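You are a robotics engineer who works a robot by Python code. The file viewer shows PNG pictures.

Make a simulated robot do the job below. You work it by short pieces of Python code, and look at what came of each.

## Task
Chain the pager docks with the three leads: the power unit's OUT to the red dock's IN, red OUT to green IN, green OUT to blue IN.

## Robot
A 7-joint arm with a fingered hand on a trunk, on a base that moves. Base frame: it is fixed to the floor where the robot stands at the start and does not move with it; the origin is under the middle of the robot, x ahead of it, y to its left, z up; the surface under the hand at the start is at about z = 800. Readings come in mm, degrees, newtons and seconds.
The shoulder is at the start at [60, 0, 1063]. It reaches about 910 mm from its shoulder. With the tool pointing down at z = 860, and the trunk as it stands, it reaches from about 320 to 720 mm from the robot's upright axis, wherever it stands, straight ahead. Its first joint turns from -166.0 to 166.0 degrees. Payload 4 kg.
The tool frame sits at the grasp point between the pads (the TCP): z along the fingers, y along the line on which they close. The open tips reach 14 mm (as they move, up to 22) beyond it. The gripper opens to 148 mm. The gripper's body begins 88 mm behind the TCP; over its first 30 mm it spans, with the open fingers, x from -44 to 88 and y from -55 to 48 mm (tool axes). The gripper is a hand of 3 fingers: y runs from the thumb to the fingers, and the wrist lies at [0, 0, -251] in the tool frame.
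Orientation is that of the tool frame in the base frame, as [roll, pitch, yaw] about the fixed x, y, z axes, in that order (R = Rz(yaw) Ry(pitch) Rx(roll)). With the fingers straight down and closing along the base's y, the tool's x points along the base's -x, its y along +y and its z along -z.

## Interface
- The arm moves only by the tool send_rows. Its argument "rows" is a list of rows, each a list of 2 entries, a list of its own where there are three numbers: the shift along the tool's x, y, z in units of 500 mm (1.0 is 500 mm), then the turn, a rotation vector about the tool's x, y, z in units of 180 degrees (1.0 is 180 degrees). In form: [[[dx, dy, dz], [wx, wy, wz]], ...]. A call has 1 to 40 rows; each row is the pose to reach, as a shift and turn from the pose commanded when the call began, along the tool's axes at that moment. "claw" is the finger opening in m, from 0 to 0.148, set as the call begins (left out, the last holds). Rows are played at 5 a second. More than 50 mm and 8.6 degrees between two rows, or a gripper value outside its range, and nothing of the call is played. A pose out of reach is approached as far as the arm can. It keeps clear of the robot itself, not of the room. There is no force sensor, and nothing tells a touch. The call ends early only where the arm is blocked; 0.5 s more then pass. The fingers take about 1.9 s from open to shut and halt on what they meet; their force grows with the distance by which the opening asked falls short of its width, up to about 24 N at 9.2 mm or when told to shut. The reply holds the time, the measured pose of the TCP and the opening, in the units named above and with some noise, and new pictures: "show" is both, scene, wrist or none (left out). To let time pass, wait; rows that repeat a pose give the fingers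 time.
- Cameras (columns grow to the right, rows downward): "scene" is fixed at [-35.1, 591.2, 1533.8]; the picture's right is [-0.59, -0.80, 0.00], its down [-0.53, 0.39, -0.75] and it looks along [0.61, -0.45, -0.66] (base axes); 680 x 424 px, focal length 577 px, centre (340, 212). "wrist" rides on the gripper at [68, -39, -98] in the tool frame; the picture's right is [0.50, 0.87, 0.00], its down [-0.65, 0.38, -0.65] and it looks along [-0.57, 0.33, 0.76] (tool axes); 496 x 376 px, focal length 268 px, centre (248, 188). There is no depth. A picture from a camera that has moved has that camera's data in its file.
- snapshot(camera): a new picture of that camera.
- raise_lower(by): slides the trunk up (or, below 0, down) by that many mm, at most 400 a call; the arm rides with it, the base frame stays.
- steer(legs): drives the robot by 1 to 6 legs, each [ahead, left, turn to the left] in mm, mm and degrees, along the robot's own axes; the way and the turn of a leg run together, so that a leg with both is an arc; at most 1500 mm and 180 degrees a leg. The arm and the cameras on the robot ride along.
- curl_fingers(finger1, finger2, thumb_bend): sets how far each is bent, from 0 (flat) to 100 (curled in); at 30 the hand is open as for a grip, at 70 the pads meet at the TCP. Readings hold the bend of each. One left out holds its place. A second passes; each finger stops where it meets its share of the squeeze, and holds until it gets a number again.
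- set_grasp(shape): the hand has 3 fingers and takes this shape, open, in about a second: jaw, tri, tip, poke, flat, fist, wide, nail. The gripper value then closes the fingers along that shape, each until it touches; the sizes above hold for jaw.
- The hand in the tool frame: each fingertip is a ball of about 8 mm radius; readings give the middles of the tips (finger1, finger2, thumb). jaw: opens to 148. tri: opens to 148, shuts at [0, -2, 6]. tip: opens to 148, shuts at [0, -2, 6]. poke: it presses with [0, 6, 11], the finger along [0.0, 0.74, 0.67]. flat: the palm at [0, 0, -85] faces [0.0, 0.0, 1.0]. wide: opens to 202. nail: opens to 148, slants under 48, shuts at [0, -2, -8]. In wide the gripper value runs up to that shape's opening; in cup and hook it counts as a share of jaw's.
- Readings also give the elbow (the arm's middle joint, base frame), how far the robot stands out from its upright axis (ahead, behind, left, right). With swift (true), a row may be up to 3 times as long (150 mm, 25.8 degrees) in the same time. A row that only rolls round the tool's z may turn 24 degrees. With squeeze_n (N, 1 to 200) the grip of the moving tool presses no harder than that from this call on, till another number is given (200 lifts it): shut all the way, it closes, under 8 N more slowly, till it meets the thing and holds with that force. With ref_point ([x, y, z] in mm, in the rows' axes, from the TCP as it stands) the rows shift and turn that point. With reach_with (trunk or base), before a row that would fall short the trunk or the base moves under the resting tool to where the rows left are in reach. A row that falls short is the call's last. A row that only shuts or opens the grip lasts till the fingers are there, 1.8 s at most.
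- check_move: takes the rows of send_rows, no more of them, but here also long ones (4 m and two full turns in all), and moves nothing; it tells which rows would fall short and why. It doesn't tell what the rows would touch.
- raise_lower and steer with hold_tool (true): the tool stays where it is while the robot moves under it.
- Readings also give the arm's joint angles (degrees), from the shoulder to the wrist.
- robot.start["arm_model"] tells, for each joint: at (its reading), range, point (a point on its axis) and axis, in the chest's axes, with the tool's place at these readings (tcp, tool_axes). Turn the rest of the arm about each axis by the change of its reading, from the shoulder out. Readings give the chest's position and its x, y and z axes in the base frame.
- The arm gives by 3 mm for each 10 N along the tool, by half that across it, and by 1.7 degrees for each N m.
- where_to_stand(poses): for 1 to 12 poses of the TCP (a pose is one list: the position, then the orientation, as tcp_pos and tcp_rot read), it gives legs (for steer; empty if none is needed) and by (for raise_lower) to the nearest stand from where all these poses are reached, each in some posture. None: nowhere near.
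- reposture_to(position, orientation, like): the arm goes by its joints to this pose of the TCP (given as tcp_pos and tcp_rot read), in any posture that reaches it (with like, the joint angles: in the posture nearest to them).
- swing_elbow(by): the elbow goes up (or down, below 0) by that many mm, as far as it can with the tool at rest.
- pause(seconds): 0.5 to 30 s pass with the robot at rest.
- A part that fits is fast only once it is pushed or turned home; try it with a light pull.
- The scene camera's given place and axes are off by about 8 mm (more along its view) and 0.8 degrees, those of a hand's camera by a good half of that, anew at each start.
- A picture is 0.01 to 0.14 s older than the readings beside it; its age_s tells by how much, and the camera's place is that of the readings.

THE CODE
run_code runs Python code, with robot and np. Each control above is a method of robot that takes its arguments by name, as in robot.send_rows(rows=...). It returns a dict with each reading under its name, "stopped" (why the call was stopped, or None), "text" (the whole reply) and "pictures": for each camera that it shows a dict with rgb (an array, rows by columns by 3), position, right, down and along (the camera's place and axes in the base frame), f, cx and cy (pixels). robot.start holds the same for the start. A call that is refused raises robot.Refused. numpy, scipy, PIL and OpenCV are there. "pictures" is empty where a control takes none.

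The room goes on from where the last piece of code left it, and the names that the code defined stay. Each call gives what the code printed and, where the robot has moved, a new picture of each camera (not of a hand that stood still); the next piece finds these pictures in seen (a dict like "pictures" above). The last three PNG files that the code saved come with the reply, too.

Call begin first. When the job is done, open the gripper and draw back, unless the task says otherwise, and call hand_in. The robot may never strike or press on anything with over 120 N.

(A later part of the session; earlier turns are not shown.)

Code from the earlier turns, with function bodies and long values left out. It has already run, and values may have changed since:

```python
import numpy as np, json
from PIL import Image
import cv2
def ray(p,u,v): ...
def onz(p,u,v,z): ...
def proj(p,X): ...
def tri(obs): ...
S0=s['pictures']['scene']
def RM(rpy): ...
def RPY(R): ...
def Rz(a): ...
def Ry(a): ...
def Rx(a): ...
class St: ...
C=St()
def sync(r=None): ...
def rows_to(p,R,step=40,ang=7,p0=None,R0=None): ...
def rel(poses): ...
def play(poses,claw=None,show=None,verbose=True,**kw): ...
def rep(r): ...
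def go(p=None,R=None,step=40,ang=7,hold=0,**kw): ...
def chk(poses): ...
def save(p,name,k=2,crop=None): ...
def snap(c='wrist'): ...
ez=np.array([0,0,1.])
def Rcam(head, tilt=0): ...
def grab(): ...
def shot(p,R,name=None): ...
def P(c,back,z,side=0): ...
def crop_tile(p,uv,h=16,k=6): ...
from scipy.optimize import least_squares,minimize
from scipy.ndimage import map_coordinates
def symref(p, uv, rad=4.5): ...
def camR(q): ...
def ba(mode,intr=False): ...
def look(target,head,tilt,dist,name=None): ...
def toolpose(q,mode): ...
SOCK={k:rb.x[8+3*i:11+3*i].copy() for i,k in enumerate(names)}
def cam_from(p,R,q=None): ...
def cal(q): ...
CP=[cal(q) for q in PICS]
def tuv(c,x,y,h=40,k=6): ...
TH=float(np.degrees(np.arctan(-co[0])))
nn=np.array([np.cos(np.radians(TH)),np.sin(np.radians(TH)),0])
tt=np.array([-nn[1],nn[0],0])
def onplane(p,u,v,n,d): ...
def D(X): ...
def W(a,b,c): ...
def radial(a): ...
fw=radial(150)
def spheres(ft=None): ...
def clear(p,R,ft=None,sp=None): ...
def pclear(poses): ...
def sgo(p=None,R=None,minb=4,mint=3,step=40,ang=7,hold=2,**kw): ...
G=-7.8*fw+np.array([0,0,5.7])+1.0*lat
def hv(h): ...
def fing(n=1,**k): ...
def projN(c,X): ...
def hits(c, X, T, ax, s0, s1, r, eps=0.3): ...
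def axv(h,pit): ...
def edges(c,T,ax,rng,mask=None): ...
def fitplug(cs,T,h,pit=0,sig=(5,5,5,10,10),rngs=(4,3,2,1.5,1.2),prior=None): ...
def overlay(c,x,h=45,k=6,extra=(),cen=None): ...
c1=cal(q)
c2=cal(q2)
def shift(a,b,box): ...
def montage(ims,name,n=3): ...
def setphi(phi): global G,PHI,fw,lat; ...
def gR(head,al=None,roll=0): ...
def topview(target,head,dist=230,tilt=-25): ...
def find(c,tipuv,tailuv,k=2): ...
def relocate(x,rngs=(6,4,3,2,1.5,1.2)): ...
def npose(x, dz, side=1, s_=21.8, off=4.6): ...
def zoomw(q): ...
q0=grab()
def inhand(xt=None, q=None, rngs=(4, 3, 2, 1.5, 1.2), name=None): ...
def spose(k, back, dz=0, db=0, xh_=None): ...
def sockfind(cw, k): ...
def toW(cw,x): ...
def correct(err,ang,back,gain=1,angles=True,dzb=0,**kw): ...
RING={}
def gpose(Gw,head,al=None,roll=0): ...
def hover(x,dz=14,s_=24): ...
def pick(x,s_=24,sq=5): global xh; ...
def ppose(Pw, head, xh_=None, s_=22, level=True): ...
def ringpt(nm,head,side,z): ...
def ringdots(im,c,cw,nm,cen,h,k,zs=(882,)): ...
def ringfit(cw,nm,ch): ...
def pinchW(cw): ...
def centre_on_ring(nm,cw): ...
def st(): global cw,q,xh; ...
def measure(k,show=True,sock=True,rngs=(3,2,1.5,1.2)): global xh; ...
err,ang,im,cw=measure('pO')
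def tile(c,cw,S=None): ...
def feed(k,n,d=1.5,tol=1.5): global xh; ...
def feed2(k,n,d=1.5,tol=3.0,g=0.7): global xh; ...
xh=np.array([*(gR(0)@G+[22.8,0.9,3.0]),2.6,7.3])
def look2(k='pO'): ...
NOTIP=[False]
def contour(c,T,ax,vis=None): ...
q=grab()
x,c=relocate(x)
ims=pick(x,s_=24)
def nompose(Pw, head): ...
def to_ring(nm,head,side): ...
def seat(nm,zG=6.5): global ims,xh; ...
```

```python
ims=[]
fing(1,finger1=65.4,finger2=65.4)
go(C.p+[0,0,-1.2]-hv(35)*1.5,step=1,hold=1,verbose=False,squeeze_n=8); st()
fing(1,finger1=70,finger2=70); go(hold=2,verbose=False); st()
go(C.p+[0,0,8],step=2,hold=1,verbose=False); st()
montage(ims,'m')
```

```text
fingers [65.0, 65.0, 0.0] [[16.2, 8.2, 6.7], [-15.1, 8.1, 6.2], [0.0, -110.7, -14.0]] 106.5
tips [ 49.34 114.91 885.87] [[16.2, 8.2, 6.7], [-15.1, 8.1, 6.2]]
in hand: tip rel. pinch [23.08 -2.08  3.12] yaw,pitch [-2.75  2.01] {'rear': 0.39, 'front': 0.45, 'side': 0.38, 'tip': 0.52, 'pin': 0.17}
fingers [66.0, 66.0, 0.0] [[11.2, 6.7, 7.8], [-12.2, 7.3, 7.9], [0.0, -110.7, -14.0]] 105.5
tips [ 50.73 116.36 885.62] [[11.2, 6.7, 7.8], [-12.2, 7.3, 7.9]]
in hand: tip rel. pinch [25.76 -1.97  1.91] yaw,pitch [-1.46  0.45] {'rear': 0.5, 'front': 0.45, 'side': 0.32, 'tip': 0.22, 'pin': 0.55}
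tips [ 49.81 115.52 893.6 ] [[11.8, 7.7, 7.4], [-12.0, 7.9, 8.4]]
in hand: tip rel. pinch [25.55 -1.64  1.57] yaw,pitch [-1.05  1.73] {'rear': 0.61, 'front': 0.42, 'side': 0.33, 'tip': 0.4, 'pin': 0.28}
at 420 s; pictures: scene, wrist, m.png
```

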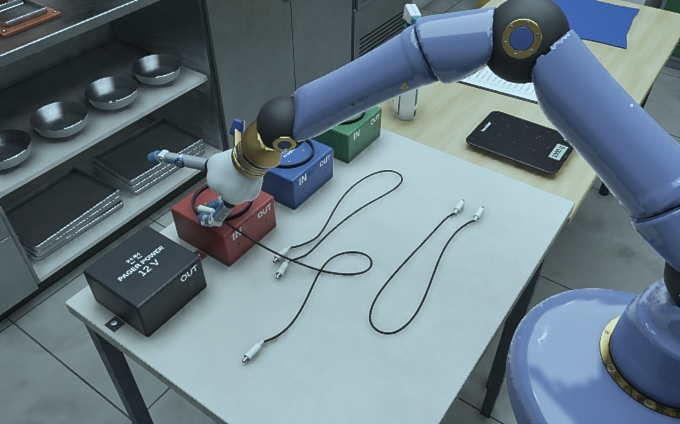

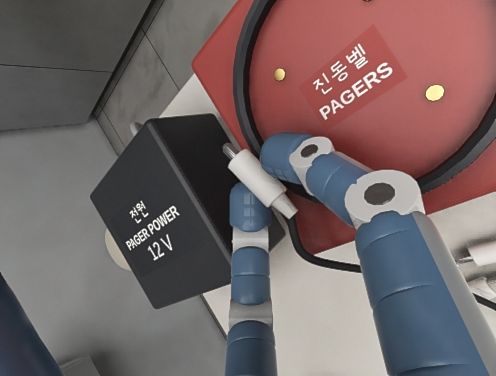

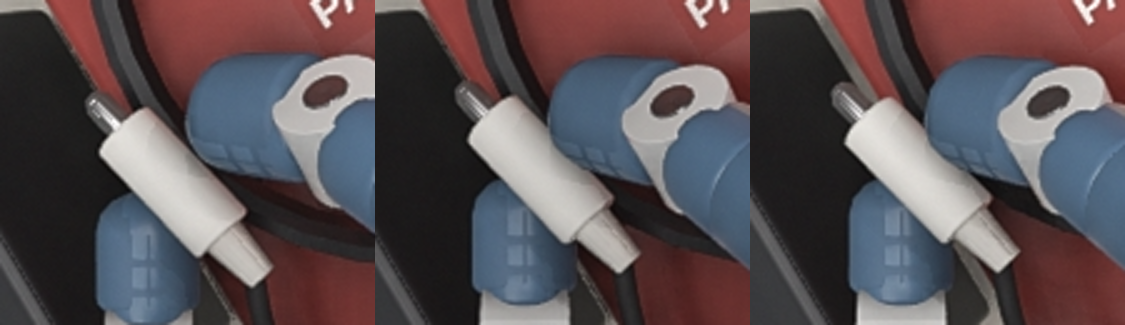

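```python
sgo(C.p+[0,0,10],step=6,hold=0,minb=-9,verbose=False)
p,R=nompose(W(-85,205,842),TH); sgo([p[0],p[1],C.p[2]],R,step=12,ang=3,hold=0); sgo(p,R,step=12)
def zoomw(q): return cv2.resize(q['rgb'][100:250,175:325],None,fx=2.4,fy=2.4,interpolation=cv2.INTER_CUBIC)
ims=[]
fing(3,thumb_bend=56); ims.append(zoomw(grab()))
for b in (61,63,65):
    fing(1,thumb_bend=b); ims.append(zoomw(grab()))
montage(ims,'m',4)
```

```text
clear (np.float64(8.3), 'f150-box1') (np.float64(93.3), 'f150')
t 424.0 tcp [517.5, 391.3, 913.5] [-141.8, -0.1, -71.7] err [-0.38  1.06 -0.26] [-0.03 -0.22 -0.28] gap 106.1 bend [66.0, 66.0, 0.0]
clear (np.float64(46.4), 'f270-box0') (np.float64(32.5), 'f150')
t 425.7 tcp [518.6, 390.6, 854.9] [-141.7, 0.0, -71.8] err [0.72 0.36 1.87] [ 0.09 -0.28 -0.38] gap 106.1 bend [66.0, 66.0, 0.0]
fingers [66.0, 66.0, 56.0] [[12.2, 7.8, 8.0], [-12.0, 7.9, 8.4], [0.7, -39.6, 7.5]] 33.3
fingers [66.0, 66.0, 61.0] [[12.2, 7.8, 8.0], [-12.0, 7.9, 8.4], [-0.1, -24.5, 6.2]] 20.1
fingers [66.0, 66.0, 63.0] [[12.2, 7.8, 8.0], [-12.0, 7.9, 8.4], [-0.3, -21.4, 6.5]] 16.2
fingers [66.0, 66.0, 65.0] [[12.2, 7.8, 8.0], [-12.0, 7.9, 8.4], [-0.6, -17.9, 6.0]] 12.7
at 433 s; pictures: scene, wrist, m.png
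```

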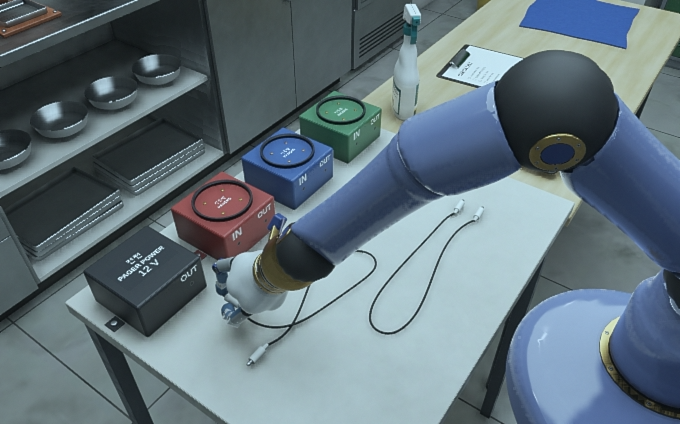

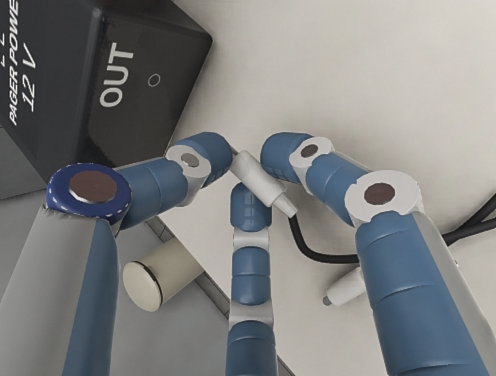

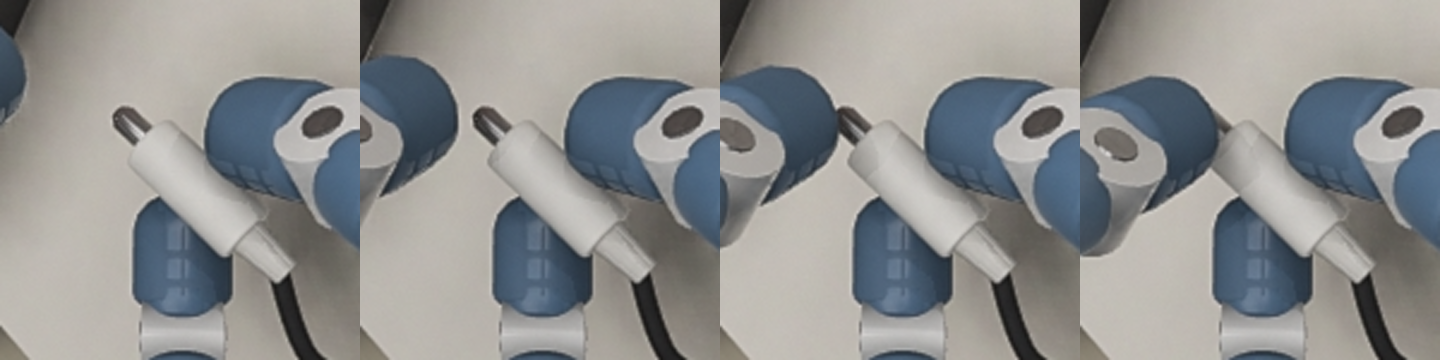

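```python
ims=[]
for b in (66,67,68,69):
    fing(1,thumb_bend=b); ims.append(zoomw(grab()))
montage(ims,'m',4)
```

```text
fingers [65.0, 66.0, 66.0] [[12.2, 7.8, 8.0], [-12.0, 7.9, 8.4], [0.1, -14.3, 6.0]] 10.7
fingers [65.0, 66.0, 68.0] [[12.2, 7.8, 8.0], [-12.0, 7.9, 8.4], [0.2, -12.8, 6.1]] 9.4
fingers [65.0, 65.0, 68.0] [[11.9, 7.7, 9.9], [-12.4, 9.6, 8.1], [0.1, -10.0, 4.2]] 7.4
fingers [65.0, 65.0, 69.0] [[11.6, 8.9, 8.6], [-12.4, 9.6, 8.1], [0.2, -7.4, 4.4]] 5.6
at 438 s; pictures: scene, wrist, m.png
```

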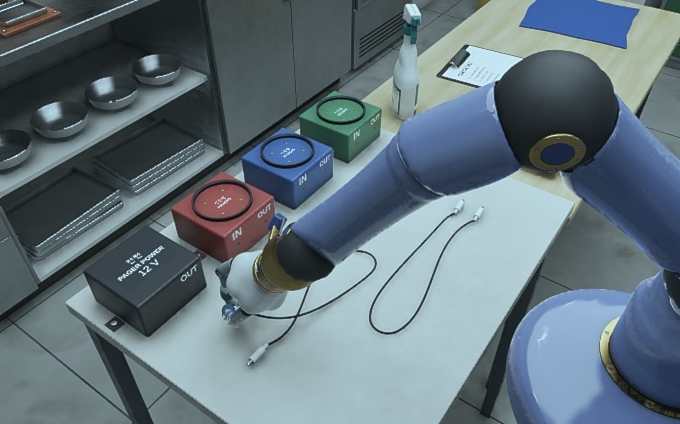

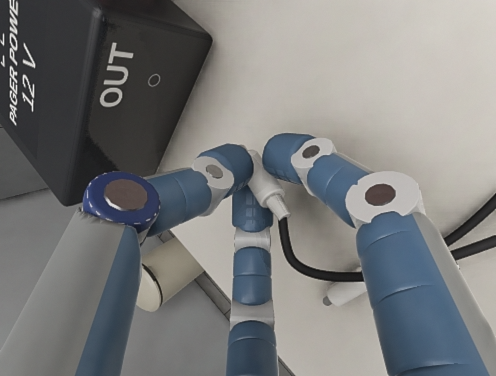

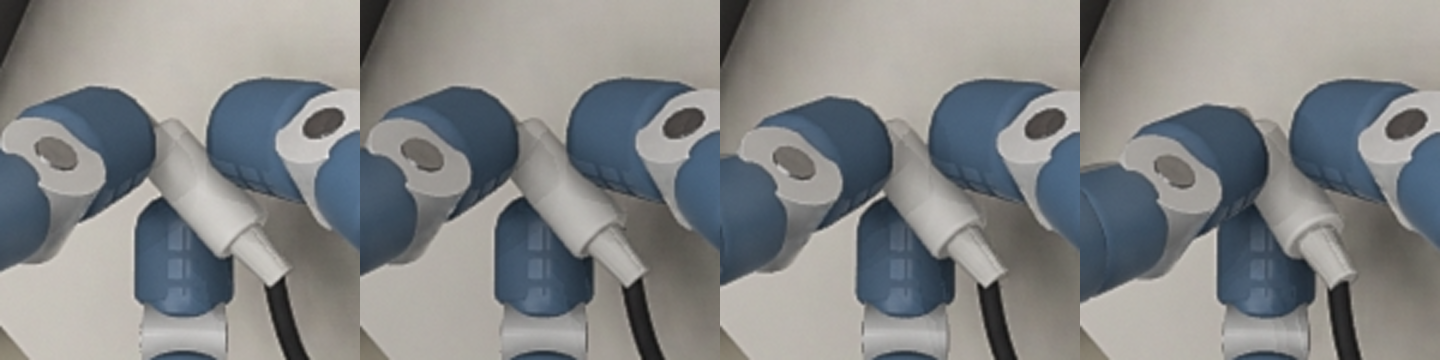

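```python
def search(q,cands,name=None):
    c=cam_from(np.zeros(3),gR(0),q); best=None
    for x0 in cands:
        x,e=fitplug([c],x0[:3],x0[3],x0[4],sig=(3,3,3,10,10),rngs=(4,3,2,1.5,1.2))
        tgt,n2,w,vis,L=edges(c,x[:3],axv(*x[3:]),1.2); res=((projN(c,contour(c,x[:3],axv(*x[3:]),vis)[0])-tgt)*n2).sum(1)
        sc=(w*np.exp(-res**2/0.5)*((L=='rear')*2+1)).sum()
        if best is None or sc>best[0]: best=(sc,x)
    x=best[1]; print('score',round(best[0],1),x[:3]-gR(0)@G,x[3:]); return x,c
def cands(pits,s_=25,dz=1): return [np.array([*(gR(0)@G+[0,0,dz]+axv(0,p_)*s_),0,p_]) for p_ in pits]
q=grab(); xh,c=search(q,cands([-5,-12,-20,-28])); ims=[overlay(c,xh,h=50,k=4,cen=(255,178))]
r=go(claw=0.0,squeeze_n=8,hold=3); print(r['fingertips']); q=grab(); xh,c=search(q,cands([-12,-20,-28,-36,-44])); ims.append(overlay(c,xh,h=50,k=4,cen=(255,178)))
r=go(hold=6); print(r['fingertips']); q=grab(); xh,c=search(q,cands([-12,-20,-28,-36,-44])); ims.append(overlay(c,xh,h=50,k=4,cen=(255,178)))
montage(ims,'m')
```

```text
score 72.6 [24.65  0.21 -8.39] [  1.25 -19.18]
t 439.6 tcp [518.4, 390.8, 854.8] [-141.9, -0.3, -71.6] err [0.52 0.56 1.77] [-0.25 -0.19 -0.18] gap 3.2 bend [67.0, 67.0, 69.0]
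[[11.3, 5.7, 7.7], [-11.7, 5.9, 7.1], [0.5, -9.0, 6.1]]
score 62.6 [ 21.64   4.7  -22.64] [ -2.63 -36.85]
t 441.4 tcp [518.4, 390.8, 854.8] [-141.9, -0.3, -71.6] err [0.52 0.56 1.77] [-0.25 -0.19 -0.18] gap 3.3 bend [67.0, 67.0, 69.0]
[[11.4, 7.0, 7.7], [-10.8, 6.8, 7.2], [0.5, -9.0, 6.1]]
score 61.2 [ 21.45   4.78 -23.05] [ -3.06 -36.72]
at 442 s; pictures: scene, wrist, m.png
```

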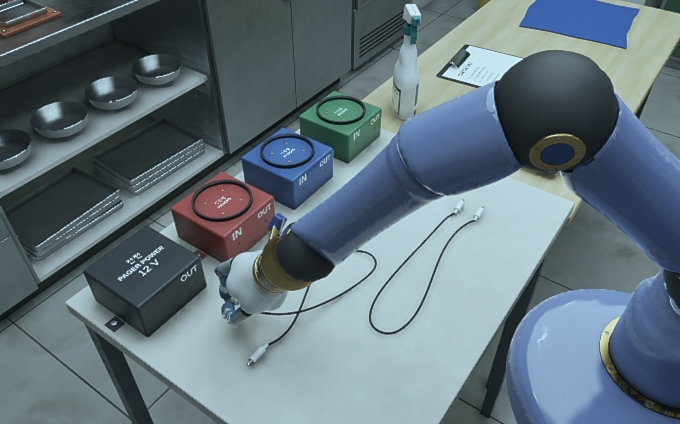

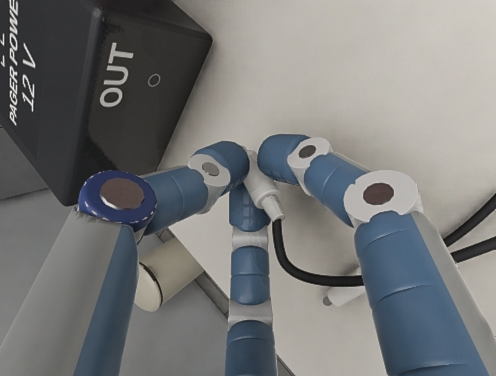

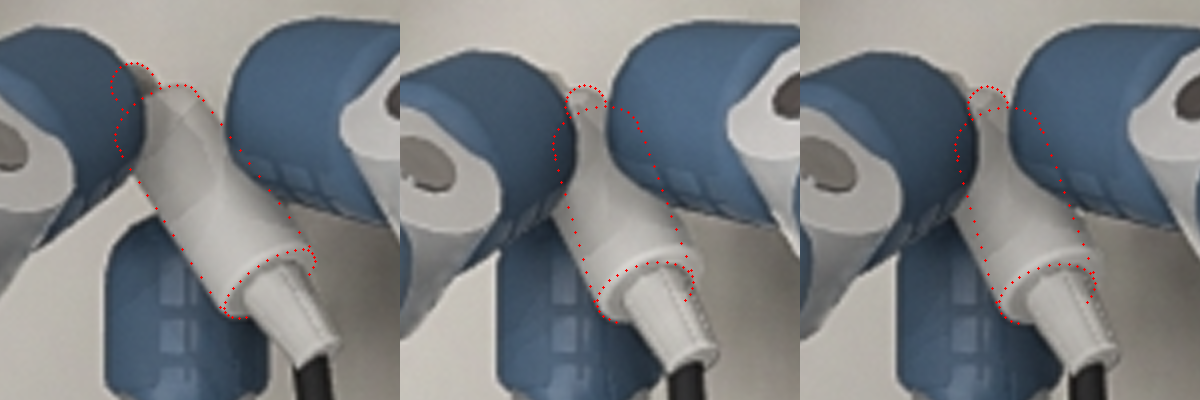

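```python
ims=[]
for sq in (14,22):
    r=go(claw=0.0,squeeze_n=sq,hold=5); print(r['fingertips']); q=grab(); ims.append(crop_tile(q,(258,178),50,6))
montage(ims,'m',2)
```

```text
t 443.1 tcp [518.4, 390.8, 854.8] [-141.9, -0.3, -71.6] err [0.52 0.56 1.77] [-0.25 -0.19 -0.18] gap 3.3 bend [67.0, 67.0, 69.0]
[[11.4, 7.0, 7.7], [-10.8, 6.8, 7.2], [-0.3, -8.3, 4.6]]
t 445.1 tcp [518.4, 390.8, 854.8] [-141.9, -0.3, -71.6] err [0.52 0.56 1.77] [-0.25 -0.19 -0.18] gap 3.2 bend [67.0, 67.0, 69.0]
[[9.9, 6.3, 7.1], [-9.7, 7.0, 7.2], [-0.4, -6.7, 5.1]]
at 445 s; pictures: scene, wrist, m.png
```

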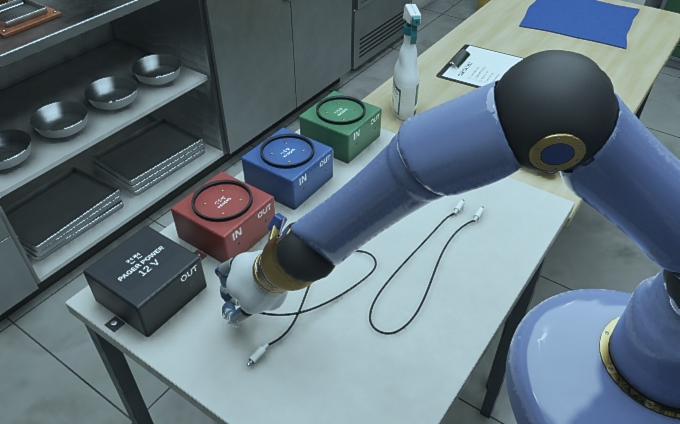

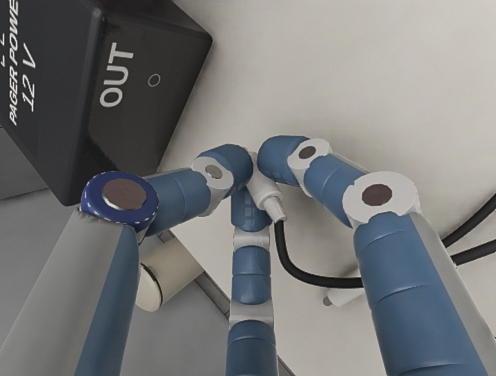

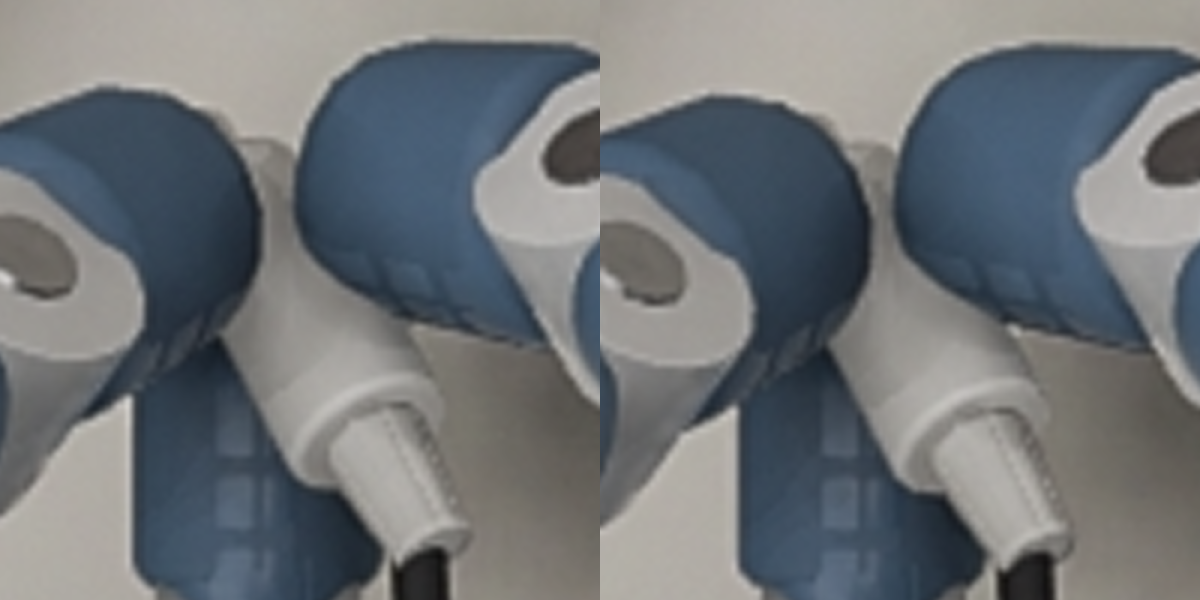

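```python
DM=dict(RB=6.0,RP=2.75,SF=9.2,SR=35.4,R1=4.0,R2=3.0,SE=45.3,CH=0.25)
def contour(c,T,ax,vis=None):
    d=DM;RB,RP,SF,SR,R1,R2,SE,CH=[d[k] for k in('RB','RP','SF','SR','R1','R2','SE','CH')]
    v=c['position']-(T-ax*22); e1=v-ax*(v@ax); dist=np.linalg.norm(e1); e1/=dist; e2=np.cross(ax,e1)
    Ps=[];Ts=[];L=[];Cn=[]
    def add(s_,off,t,l): Ps.append(T-ax*s_+off);Ts.append(t);L.append(l);Cn.append(T-ax*s_)
    for sg in(1,-1):
        ca=RB/dist; sa=np.sqrt(1-ca*ca)
        for s_ in np.linspace(SF+1.5,SR-1,14): add(s_,RB*(ca*e1+sg*sa*e2),ax,'side')
        for s_ in np.linspace(3,SF-1,4): add(s_,RP*sg*e2,ax,'pin')
        m=(R1-R2)/(SE-SR); sc=-((c['position']-T)@ax); ca=np.clip((R1-m*(sc-SR))/dist,-.9,.9); e=ca*e1+sg*np.sqrt(1-ca*ca)*e2
        for s_ in np.linspace(SR+1.5,SE-1,6): add(s_,(R1-m*(s_-SR))*e,ax+m*e,'cone')
    for s_,r_,nm,st_ in((SF+CH,RB-CH,'front',12),(SR-CH,RB-CH,'rear',12),(SE,R2,'end',24),(SR,R1,'root',24)):
        for a_ in np.radians(np.arange(0,360,st_)): add(s_,r_*(np.cos(a_)*e1+np.sin(a_)*e2),-np.sin(a_)*e1+np.cos(a_)*e2,nm)
    vv=c['position']-T; vv/=np.linalg.norm(vv); u1=ax-vv*(ax@vv);u1/=np.linalg.norm(u1);u2=np.cross(vv,u1)
    for a_ in np.radians(np.arange(-75,76,15)): add(RP,RP*(np.cos(a_)*u1+np.sin(a_)*u2),-np.sin(a_)*u1+np.cos(a_)*u2,'tip')
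    Ps=np.array(Ps);Ts=np.array(Ts);L=np.array(L)
    if vis is None:
        vis=~(hits(c,Ps,T,ax,SF,SR,RB,0.35)|(hits(c,Ps,T,ax,SR,SE,(R1+R2)/2+.3,0)&(L!='cone')&(L!='end'))|(hits(c,Ps,T,ax,SR,SE,R2+.3,0)&(L=='end')&(((Ps-np.array(Cn))@e1)<0)&False)|(hits(c,Ps,T,ax,0,SF,RP+.5)&(L=='front')))
        vis&=~((L=='root')&(((Ps-np.array(Cn))@e1)<1.0)); vis&=~((L=='end')&(((Ps-np.array(Cn))@e1)<0))
        if NOTIP[0]: vis&=(L!='tip')&(L!='pin')
        if c.get('rgb') is not None:
            uv=projN(c,Ps); dn=projN(c,np.array(Cn))-uv; dn/=np.linalg.norm(dn,axis=1)[:,None]+1e-6
            im=c['rgb'].astype(int); blue=(im[...,2]-im[...,0]>14)&(im[...,1]-im[...,0]>5)&(im[...,2]-im[...,1]<45)
            blue=cv2.dilate(blue.astype(np.uint8),np.ones((2,2),np.uint8))>0
            w=uv+dn*np.where(L=='tip',1.2,2.5)[:,None]; vis&=~blue[np.clip(w[:,1].astype(int),0,375),np.clip(w[:,0].astype(int),0,495)]
    return Ps[vis],Ts[vis],L[vis],vis
def edges(c,T,ax,rng,mask=None):
    Ps,Ts,L,vis=contour(c,T,ax); uv=projN(c,Ps); t2=projN(c,Ps+Ts*.1)-uv; t2/=np.linalg.norm(t2,axis=1)[:,None]; n2=np.stack([-t2[:,1],t2[:,0]],1)
    g=c['rgb'].astype(float).mean(2); d=np.arange(-rng-1,rng+1.01,0.25)
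    prof=np.mean([map_coordinates(g,[(uv[:,1:2]+n2[:,1:2]*d+t2[:,1:2]*o)-.5,(uv[:,0:1]+n2[:,0:1]*d+t2[:,0:1]*o)-.5],order=1,mode='nearest') for o in(-.7,0,.7)],0)
    gr=np.abs(prof[:,4:]-prof[:,:-4]); dd=d[2:-2]
    sc=gr*np.exp(-0.5*(dd/(rng*1.0))**2); j=sc.argmax(1); ii=np.arange(len(j)); jj=np.clip(j,1,len(dd)-2)
    a_,b,cc=gr[ii,jj-1],gr[ii,jj],gr[ii,jj+1]; off=np.clip(0.5*(a_-cc)/np.minimum(a_-2*b+cc,-1e-6),-1,1)
    w=np.clip(gr[ii,j]/12,0,1)*(j>0)*(j<len(dd)-1)
    return uv+n2*(dd[jj]+off*.25)[:,None],n2,w,vis,L
# calibrate the tail on frames where the plug lay on the table
frames=[(c1,[548,268,806,108,0]),(c2,[547.5,268,806,108,0]),(cal(q0),[358.6,374,806,108.4,0]),(CP[10],[547.5,269,806,108,0]),(CP[11],[547.5,269,806,108,0])]
xs=[fitplug([c],x0[:3],x0[3],0,sig=(5,5,.5,5,.1))[0] for c,x0 in frames]
keys=['R1','R2','SE','SR','SF','CH']
for it in range(3):
    E=[edges(c,x[:3],axv(*x[3:]),1.5) for (c,_),x in zip(frames,xs)]
    def f(y):
        for k,v in zip(keys,y): DM[k]=v
        o=[]
        for i,((c,_),(tgt,n2,w,vis,L)) in enumerate(zip(frames,E)):
            z=y[len(keys)+4*i:][:4]; o.append(((projN(c,contour(c,z[:3],axv(z[3],0),vis)[0])-tgt)*n2).sum(1)*w); o.append([(z[2]-806)/1.0])
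        return np.concatenate(o)
    r=least_squares(f,np.concatenate([[DM[k] for k in keys]]+[x[:4] for x in xs]),loss='soft_l1',f_scale=.4); f(r.x)
    xs=[np.array([*r.x[len(keys)+4*i:][:4],0]) for i in range(len(frames))]
print(DM,np.array(xs),np.sqrt(np.mean(r.fun**2)))
xh,c=search(q,cands([-18,-24,-30],25,0))
Image.fromarray(np.hstack([overlay(c,xh,h=45,k=6,cen=(258,178)),overlay(frames[2][0],xs[2],h=45,k=6)])).save('o.png')
```

```text
{'RB': 6.0, 'RP': 2.75, 'SF': np.float64(8.996134051157874), 'SR': np.float64(35.5275901274198), 'R1': np.float64(3.6530023134630016), 'R2': np.float64(2.3281886243340817), 'SE': np.float64(45.46153628458525), 'CH': np.float64(0.26660862621677944)} [[547.57 268.59 805.79 108.16   0.  ]
 [546.74 267.74 806.35 108.1    0.  ]
 [358.86 373.88 805.06 108.94   0.  ]
 [548.35 269.6  802.48 108.73   0.  ]
 [547.32 269.45 804.56 107.96   0.  ]] 0.6139923678734996
score 73.6 [22.36  0.1  -9.09] [  1.73 -26.32]
at 445 s; pictures: o.png
```

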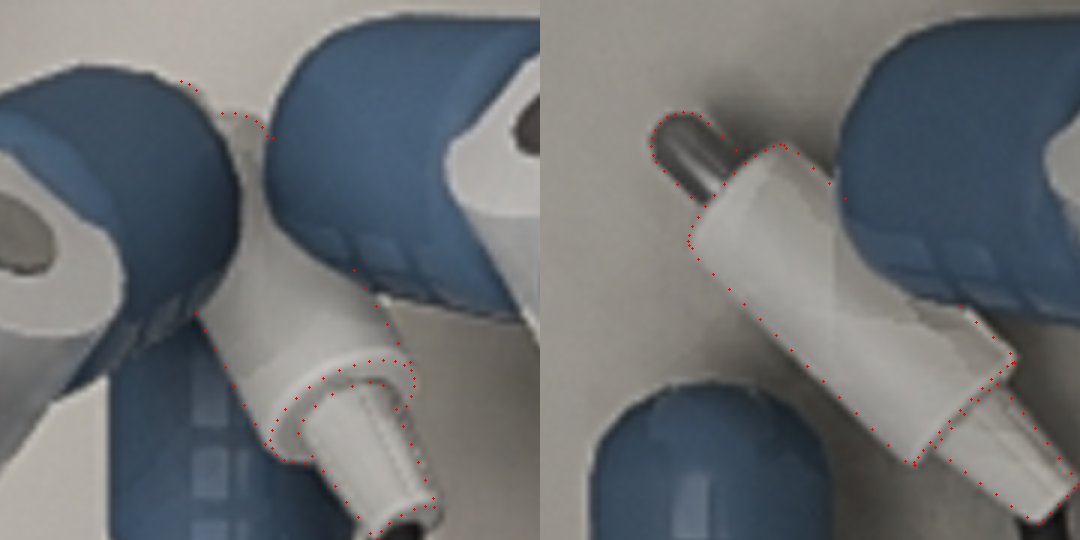

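```python
def measure(k,sock=True,rngs=(2,1.5,1.2),fit=True,sig=(2,2,2,4,4)):
    global xh
    q=grab(); c=cam_from(np.zeros(3),gR(0),q); cw=cal(q); e={0:0}
    if fit: xh,e=fitplug([c],xh[:3],xh[3],xh[4],sig=sig,rngs=rngs)
    S,sc=SOCK[k],0
    if sock:
        S1,sc=sockfind(cw,k); d=S1-cw['position']; d/=np.linalg.norm(d); S=cw['position']+d*((SOCK[k]-cw['position'])@d)
        if sc>6: C.Sfix=C.p+C.R@cw['tR'].T@(S-cw['tp'])
    d=C.p+C.R@gR(0).T@xh[:3]-C.Sfix; err=np.array([d@nn,d@tt,d[2]]); T,ax=toW(cw,xh)
    ang=np.array([np.degrees(np.arctan2(ax@tt,ax@nn)),np.degrees(np.arcsin(ax[2]))])
    print('tip-sock',err,'ang',ang,'| hand',xh[:3]-gR(0)@G,xh[3:],'| Sfix',D(C.Sfix)-D(SOCK[k]),round(sc,1),'res',max(e.values()),'lag',(cw['tp']-C.p)@nn)
    im=overlay(c,xh,h=60,k=3,extra=[gR(0)@C.R.T@(C.Sfix-C.p)],cen=(240,160))
    return err,ang,im,cw
r=sgo(*spose('pO',60,dz=5),step=10,ang=4); print(r['elbow'],r['joint angles'])
r=sgo(*spose('pO',35),step=10,ang=4); C.Sfix=SOCK['pO'].copy()
ims=[]
for back in (24,16,10):
    err,ang,im,cw=measure('pO'); correct(err,ang,back,angles=back>20); ims.append(im)
err,ang,im,cw=measure('pO'); ims.append(im); montage(ims,'m',4)
```

```text
clear (np.float64(64.6), 'f270-box0') (np.float64(28.5), 'f30')
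t 447.4 tcp [513.2, 396.8, 849.9] [-115.7, 0.5, -73.0] err [ 0.35 -0.29 -0.28] [-0.26 -0.07 -0.03] gap 2.9 bend [67.0, 67.0, 69.0]
[-16.2, 332.0, 1046.2] [-108.9, 90.3, -73.3, 114.5, 158.3, 24.7, 111.2]
clear (np.float64(45.7), 'f270-box0') (np.float64(23.5), 'f30')
t 448.5 tcp [536.0, 405.6, 844.4] [-115.7, 0.5, -73.0] err [-0.55  0.55 -0.78] [-0.26 -0.07 -0.03] gap 2.7 bend [67.0, 67.0, 69.0]
tip-sock [-37.19   1.86  -0.7 ] ang [ 0.58 -1.14] | hand [21.64 -0.34 -9.38] [  2.44 -27.51] | Sfix [ 1.66 -2.27  0.11] 25.0 res 0.84 lag -1.1755146288749954
tip-sock [-23.75  -0.45  -0.25] ang [-0.62 -1.36] | hand [21.65 -0.63 -9.77] [  1.65 -28.39] | Sfix [ 1.59 -2.11  0.02] 25.0 res 0.81 lag -0.950861956074637
tip-sock [-15.18   0.49  -0.06] ang [-0.82 -0.69] | hand [22.06 -0.39 -9.85] [  1.39 -27.73] | Sfix [ 1.18 -2.38  0.2 ] 25.0 res 0.74 lag -0.6575406292379705
tip-sock [-9.56  0.21 -0.01] ang [-1.64 -0.66] | hand [ 22.64  -0.28 -10.31] [  0.48 -27.65] | Sfix [ 1.48 -2.5   0.07] 25.0 res 0.77 lag -0.9841959026427141
at 454 s; pictures: scene, wrist, m.png
```

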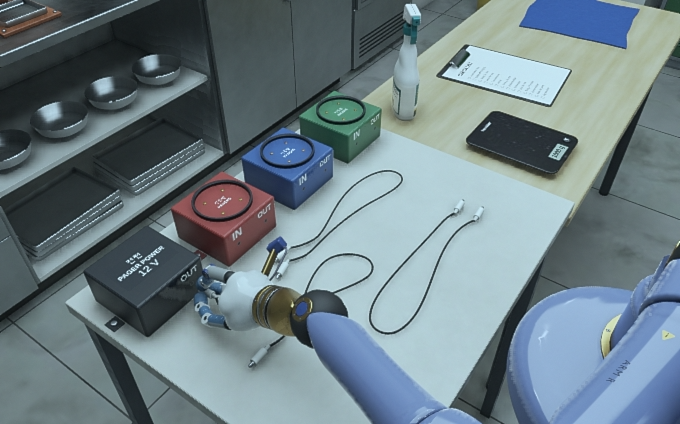

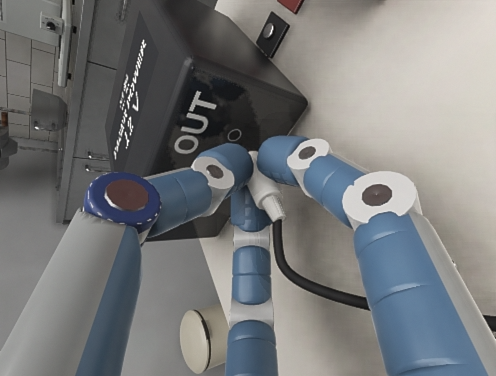

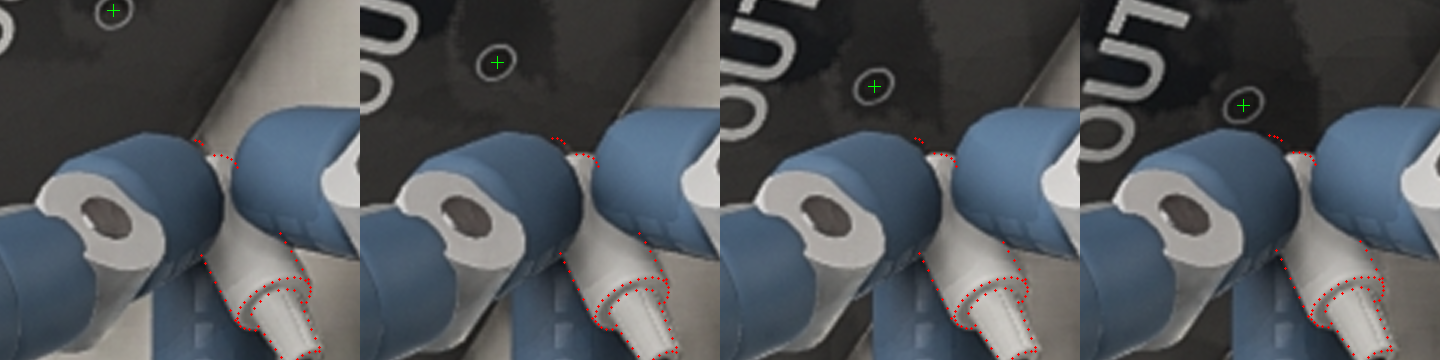

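```python
def stile(k,h=22,z=8):
    ps=snap('scene'); u=np.round(proj(ps,SOCK[k]-nn*10)+SOFF); return crop_tile(ps,u,h,z)
SOFF=np.array([0,0.])
print(proj(S0,SOCK['pO']),proj(S0,SOCK['rI']),(383/2,566/2),(478/2,486/2))
go(C.p-ez*0.4+nn*5.5,step=2,hold=1,verbose=False)
ims=[];ims2=[]
for i in range(4):
    err,ang,im,cw=measure('pO',sock=False); print('   ',C.last['fingertips']); ims.append(im); ims2.append(cv2.resize(stile('pO'),(360,360)))
    if i<3: go(C.p+nn*2.5,step=1.5,hold=1,verbose=False)
montage(ims+ims2,'m',4)
```

```text
[188.93 291.5 ] [236.08 250.96] (191.5, 283.0) (239.0, 243.0)
tip-sock [-4.87  0.2  -0.14] ang [-0.18 -1.24] | hand [22.05 -0.31 -9.7 ] [  2.18 -28.21] | Sfix [ 1.48 -2.5   0.07] 0 res 1.64 lag -1.1124759278745597
    [[9.9, 6.3, 7.1], [-10.1, 7.5, 7.3], [0.1, -6.8, 4.9]]
tip-sock [-3.32 -0.2   0.38] ang [ 0.86 -2.06] | hand [21.46 -0.73 -8.81] [  3.33 -29.05] | Sfix [ 1.48 -2.5   0.07] 0 res 1.47 lag -1.1170539447094139
    [[9.9, 6.3, 7.1], [-10.1, 7.5, 7.3], [0.1, -6.8, 4.9]]
tip-sock [-1.48 -0.5   0.33] ang [ 1.52 -3.34] | hand [20.85 -1.06 -8.56] [  4.1  -30.33] | Sfix [ 1.48 -2.5   0.07] 0 res 1.26 lag -0.35411626555143666
    [[9.9, 6.3, 7.1], [-10.1, 7.5, 7.3], [0.1, -6.8, 4.9]]
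tip-sock [ 0.73 -1.22  1.06] ang [ 0.66 -1.59] | hand [20.96 -1.78 -7.77] [  3.13 -28.73] | Sfix [ 1.48 -2.5   0.07] 0 res 0.9 lag -0.8635951647479639
    [[9.9, 6.3, 7.1], [-10.1, 7.5, 7.3], [0.1, -6.8, 4.9]]
at 459 s; pictures: scene, wrist, m.png
```

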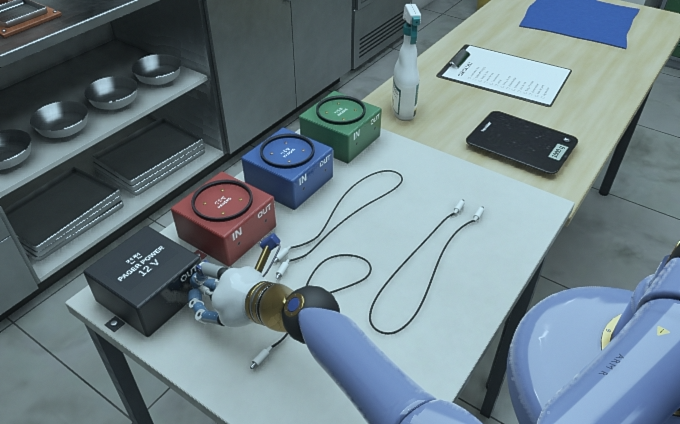

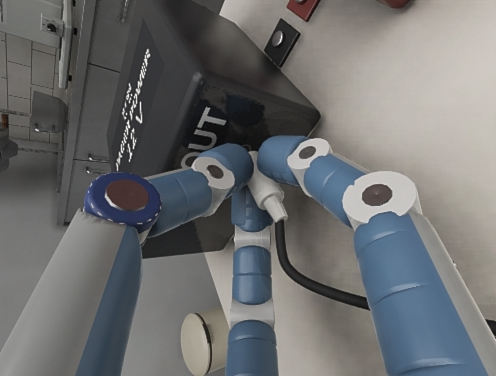

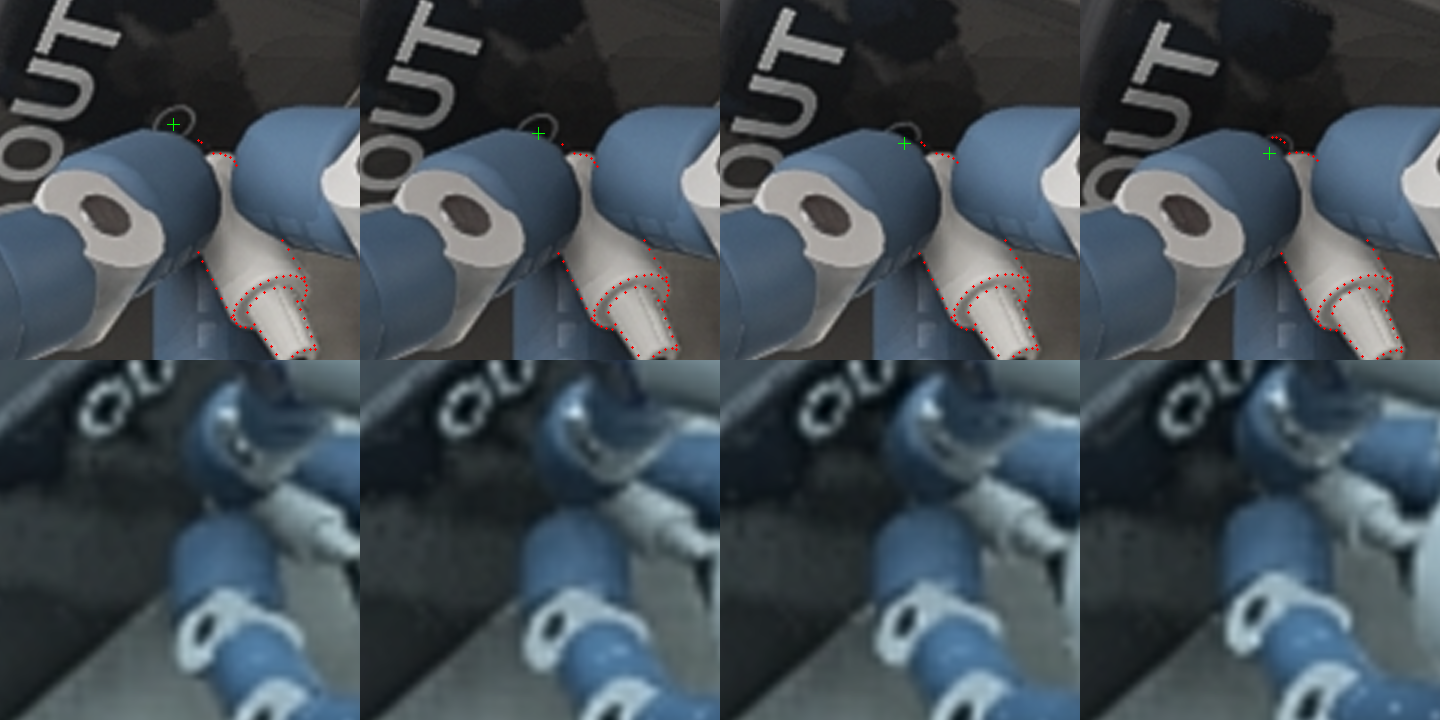

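```python
PB=(250,182,292,226)
def push(k,n,d=2.0,ref=None,stop=4):
    ref=ref or grab(); ims=[]; p0=cal(ref)['tp']; c0=C.p.copy()
    for i in range(n):
        go(C.p+nn*d,step=2,hold=1,verbose=False); q=grab(); sh=shift(ref,q,PB); dd=cal(q)['tp']-p0
        print('cmd',round((C.p-c0)@nn,1),'moved',np.array([dd@nn,dd@tt,dd[2]]),'plug shift px',sh,q['r']['fingertips'])
        ims.append(crop_tile(q,(245,165),60,3))
        if not np.linalg.norm(sh)<stop: break
    return ims
ims=push('pO',4); montage(ims,'m',4)
```

```text
cmd 2.0 moved [ 0.95  0.22 -1.41] plug shift px [0.52 0.14] [[9.9, 6.3, 7.1], [-10.1, 7.5, 7.3], [0.1, -6.8, 4.9]]
cmd 4.0 moved [ 2.57  0.04 -0.17] plug shift px [-0.1   0.86] [[9.9, 6.3, 7.1], [-10.1, 7.5, 7.3], [0.1, -6.8, 4.9]]
cmd 6.0 moved [ 3.19 -0.28 -0.28] plug shift px [0.58 1.54] [[9.9, 6.3, 7.1], [-10.1, 7.5, 7.3], [0.1, -6.8, 4.9]]
cmd 8.0 moved [ 4.28  0.83 -0.74] plug shift px [1.11 1.78] [[9.9, 6.3, 7.1], [-10.1, 7.5, 7.3], [0.1, -6.8, 4.9]]
at 463 s; pictures: scene, wrist, m.png
```

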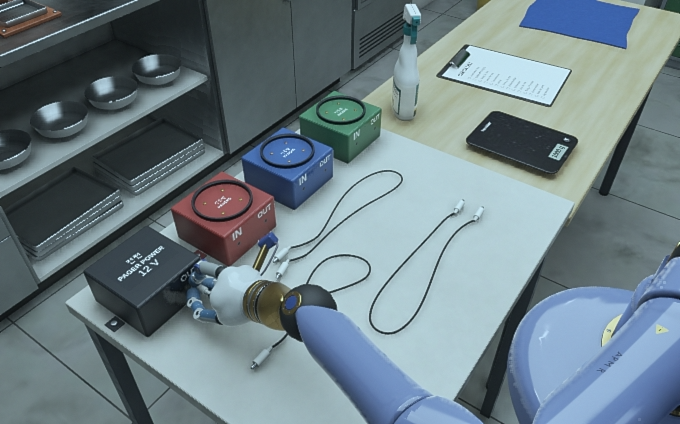

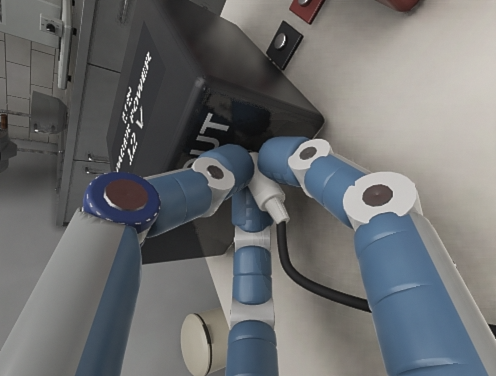

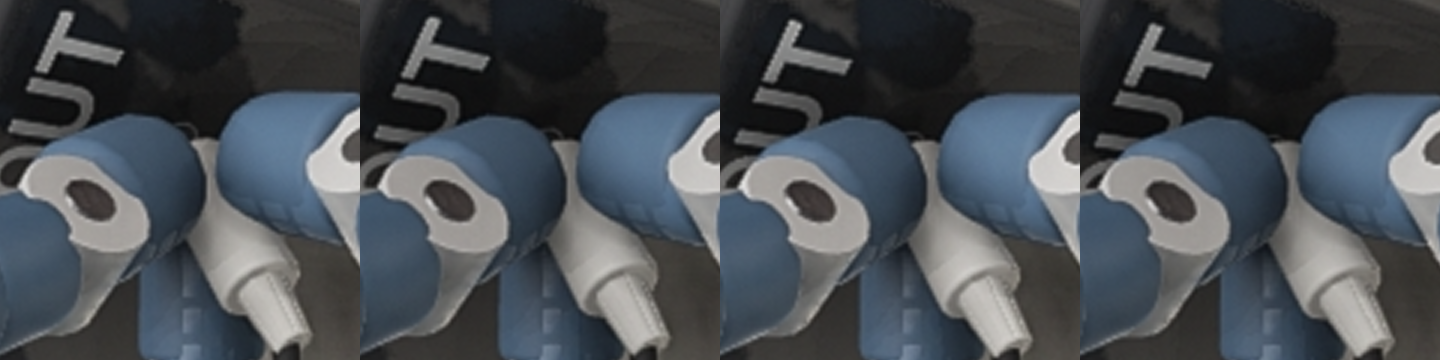

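```python
ims=push('pO',3,stop=3); print(cal(grab())['tp']-C.p); montage(ims,'m',4)
```

```text
cmd 2.0 moved [ 1.67 -1.51 -0.19] plug shift px [-0.24  0.02] [[9.9, 6.3, 7.1], [-10.1, 7.5, 7.3], [0.1, -6.8, 4.9]]
cmd 4.0 moved [ 3.96 -0.86  0.12] plug shift px [-0.24  0.11] [[9.9, 6.3, 7.1], [-10.1, 7.5, 7.3], [0.6, -6.2, 4.1]]
cmd 6.0 moved [ 4.34 -0.87  0.37] plug shift px [0.31 0.4 ] [[9.9, 7.9, 6.6], [-10.1, 7.5, 7.3], [-0.2, -5.9, 3.5]]
[-6.46 -0.37  0.4 ]
at 467 s; pictures: scene, wrist, m.png
```

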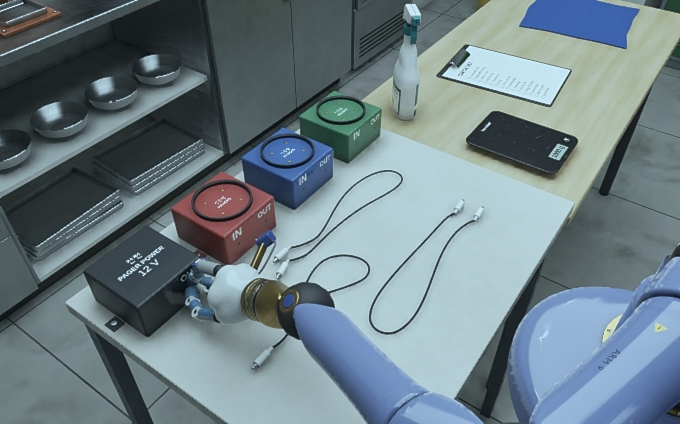

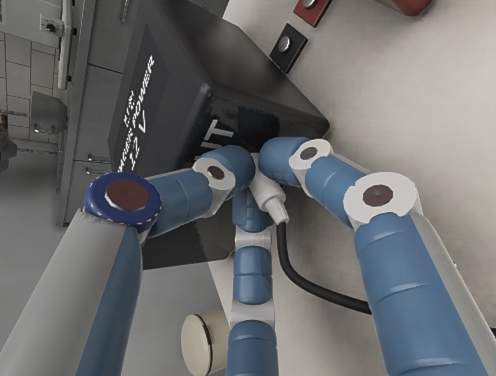

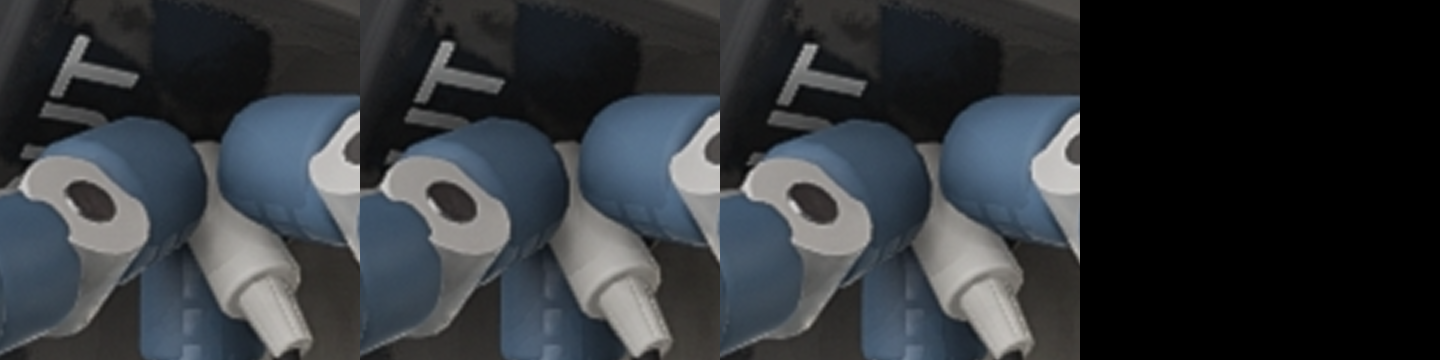

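```python
def letgo():
    lag=(cal(grab())['tp']-C.p)@nn
    go(C.p+nn*(lag+0.5),step=2,hold=1,verbose=True)
    go(C.p-nn*1.0,claw=0.011,hold=3,verbose=True)
    go(C.p-nn*3,claw=0.020,step=1,hold=3,verbose=False)
    go(C.p-nn*6,claw=0.040,step=1.5,hold=4,verbose=True)
letgo()
q=grab(); cw=cal(q)
def seatfit(k,cw,name=None,depth0=8):
    NOTIP[0]=True
    T=SOCK[k]+nn*depth0
    x,e=fitplug([cw],T,TH,0,sig=(3,3,3,3,3),rngs=(5,3,2,1.5,1.2)); NOTIP[0]=False
    print(k,'tip rel. socket',D(x[:3])-D(SOCK[k]),x[3]-TH,x[4],max(e.values())); return x
x=seatfit('pO',cw); Image.fromarray(np.hstack([crop_tile(cw,(250,165),45,6),overlay(cw,x,cen=(250,165))])).save('o.png')
```

```text
t 468.3 tcp [580.5, 418.9, 845.1] [-114.9, 1.0, -73.5] err [-1.45  0.4  -0.34] [ 0.2   0.07 -0.13] gap 2.2 bend [67.0, 67.0, 70.0]
t 470.2 tcp [579.1, 417.8, 844.2] [-115.0, 1.0, -73.5] err [-1.91 -0.38 -1.24] [ 0.17  0.16 -0.13] gap 11.3 bend [65.0, 65.0, 67.0]
t 474.2 tcp [569.6, 415.8, 846.7] [-114.6, 1.0, -73.4] err [-2.87  0.49  1.26] [ 0.28 -0.22 -0.04] gap 39.6 bend [59.0, 59.0, 59.0]
pO tip rel. socket [ 7.67 -2.4   1.33] 1.4119617500431545 1.3124564940182382 0.67
at 475 s; pictures: scene, wrist, o.png
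```

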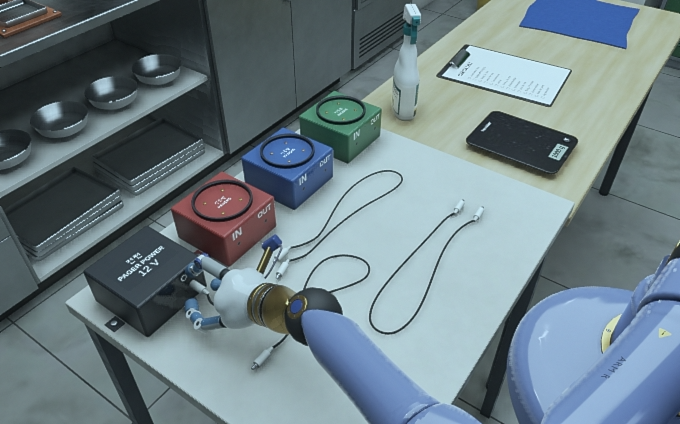

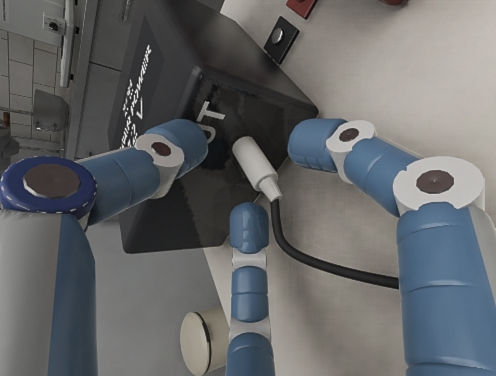

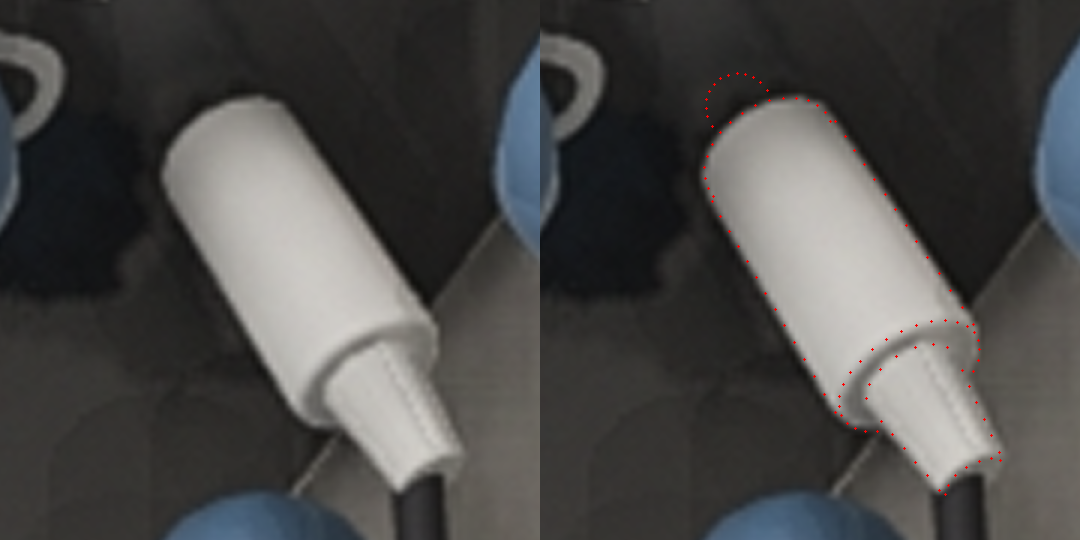

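```python
def home(k,x,cw,s_=28.5):
    # regrip: pair's nominal point on the plug axis, s_ behind the tip, centred as in the 3-finger grip
    ax=axv(*x[3:]); Pw=x[:3]-ax*s_
    Gc=np.array([0,1.5,7.0])+gR(0).T@np.array([0,0,0.])
    cur=cw['tp']+cw['tR']@(Gc+0*fw); tgt=x[:3]-ax*(s_-2.5)
    print('move',D(tgt)-D(cur))
    go(C.p+tgt-cur,step=2,hold=1,claw=0.022,verbose=False)
    r=go(claw=0.0,squeeze_n=22,hold=4); print(r['fingertips'])
    ref=grab(); ims=[crop_tile(ref,(245,165),60,3)]
    ims+=push(k,3,d=3,ref=ref,stop=3)
    return ims
ims=home('pO',x,cw); montage(ims,'m',4)
```

```text
move [ 1.85 -3.91 -3.01]
t 477.8 tcp [575.1, 412.8, 841.4] [-114.7, 0.7, -73.5] err [-0.38  0.6  -1.03] [-0.03 -0.21 -0.14] gap 8.8 bend [70.0, 67.0, 68.0]
[[7.5, 3.8, 4.6], [-12.7, 7.0, 5.9], [0.6, -10.2, 5.1]]
cmd 3.0 moved [ 1.05 -0.18  1.95] plug shift px [0.82 1.87] [[6.8, 5.6, 5.3], [-12.7, 7.3, 5.8], [0.1, -8.9, 3.5]]
cmd 6.0 moved [ 1.85 -0.38  1.59] plug shift px [2.32 3.24] [[6.8, 5.6, 5.3], [-12.0, 8.2, 6.3], [0.1, -8.9, 3.5]]
at 482 s; pictures: scene, wrist, m.png
```

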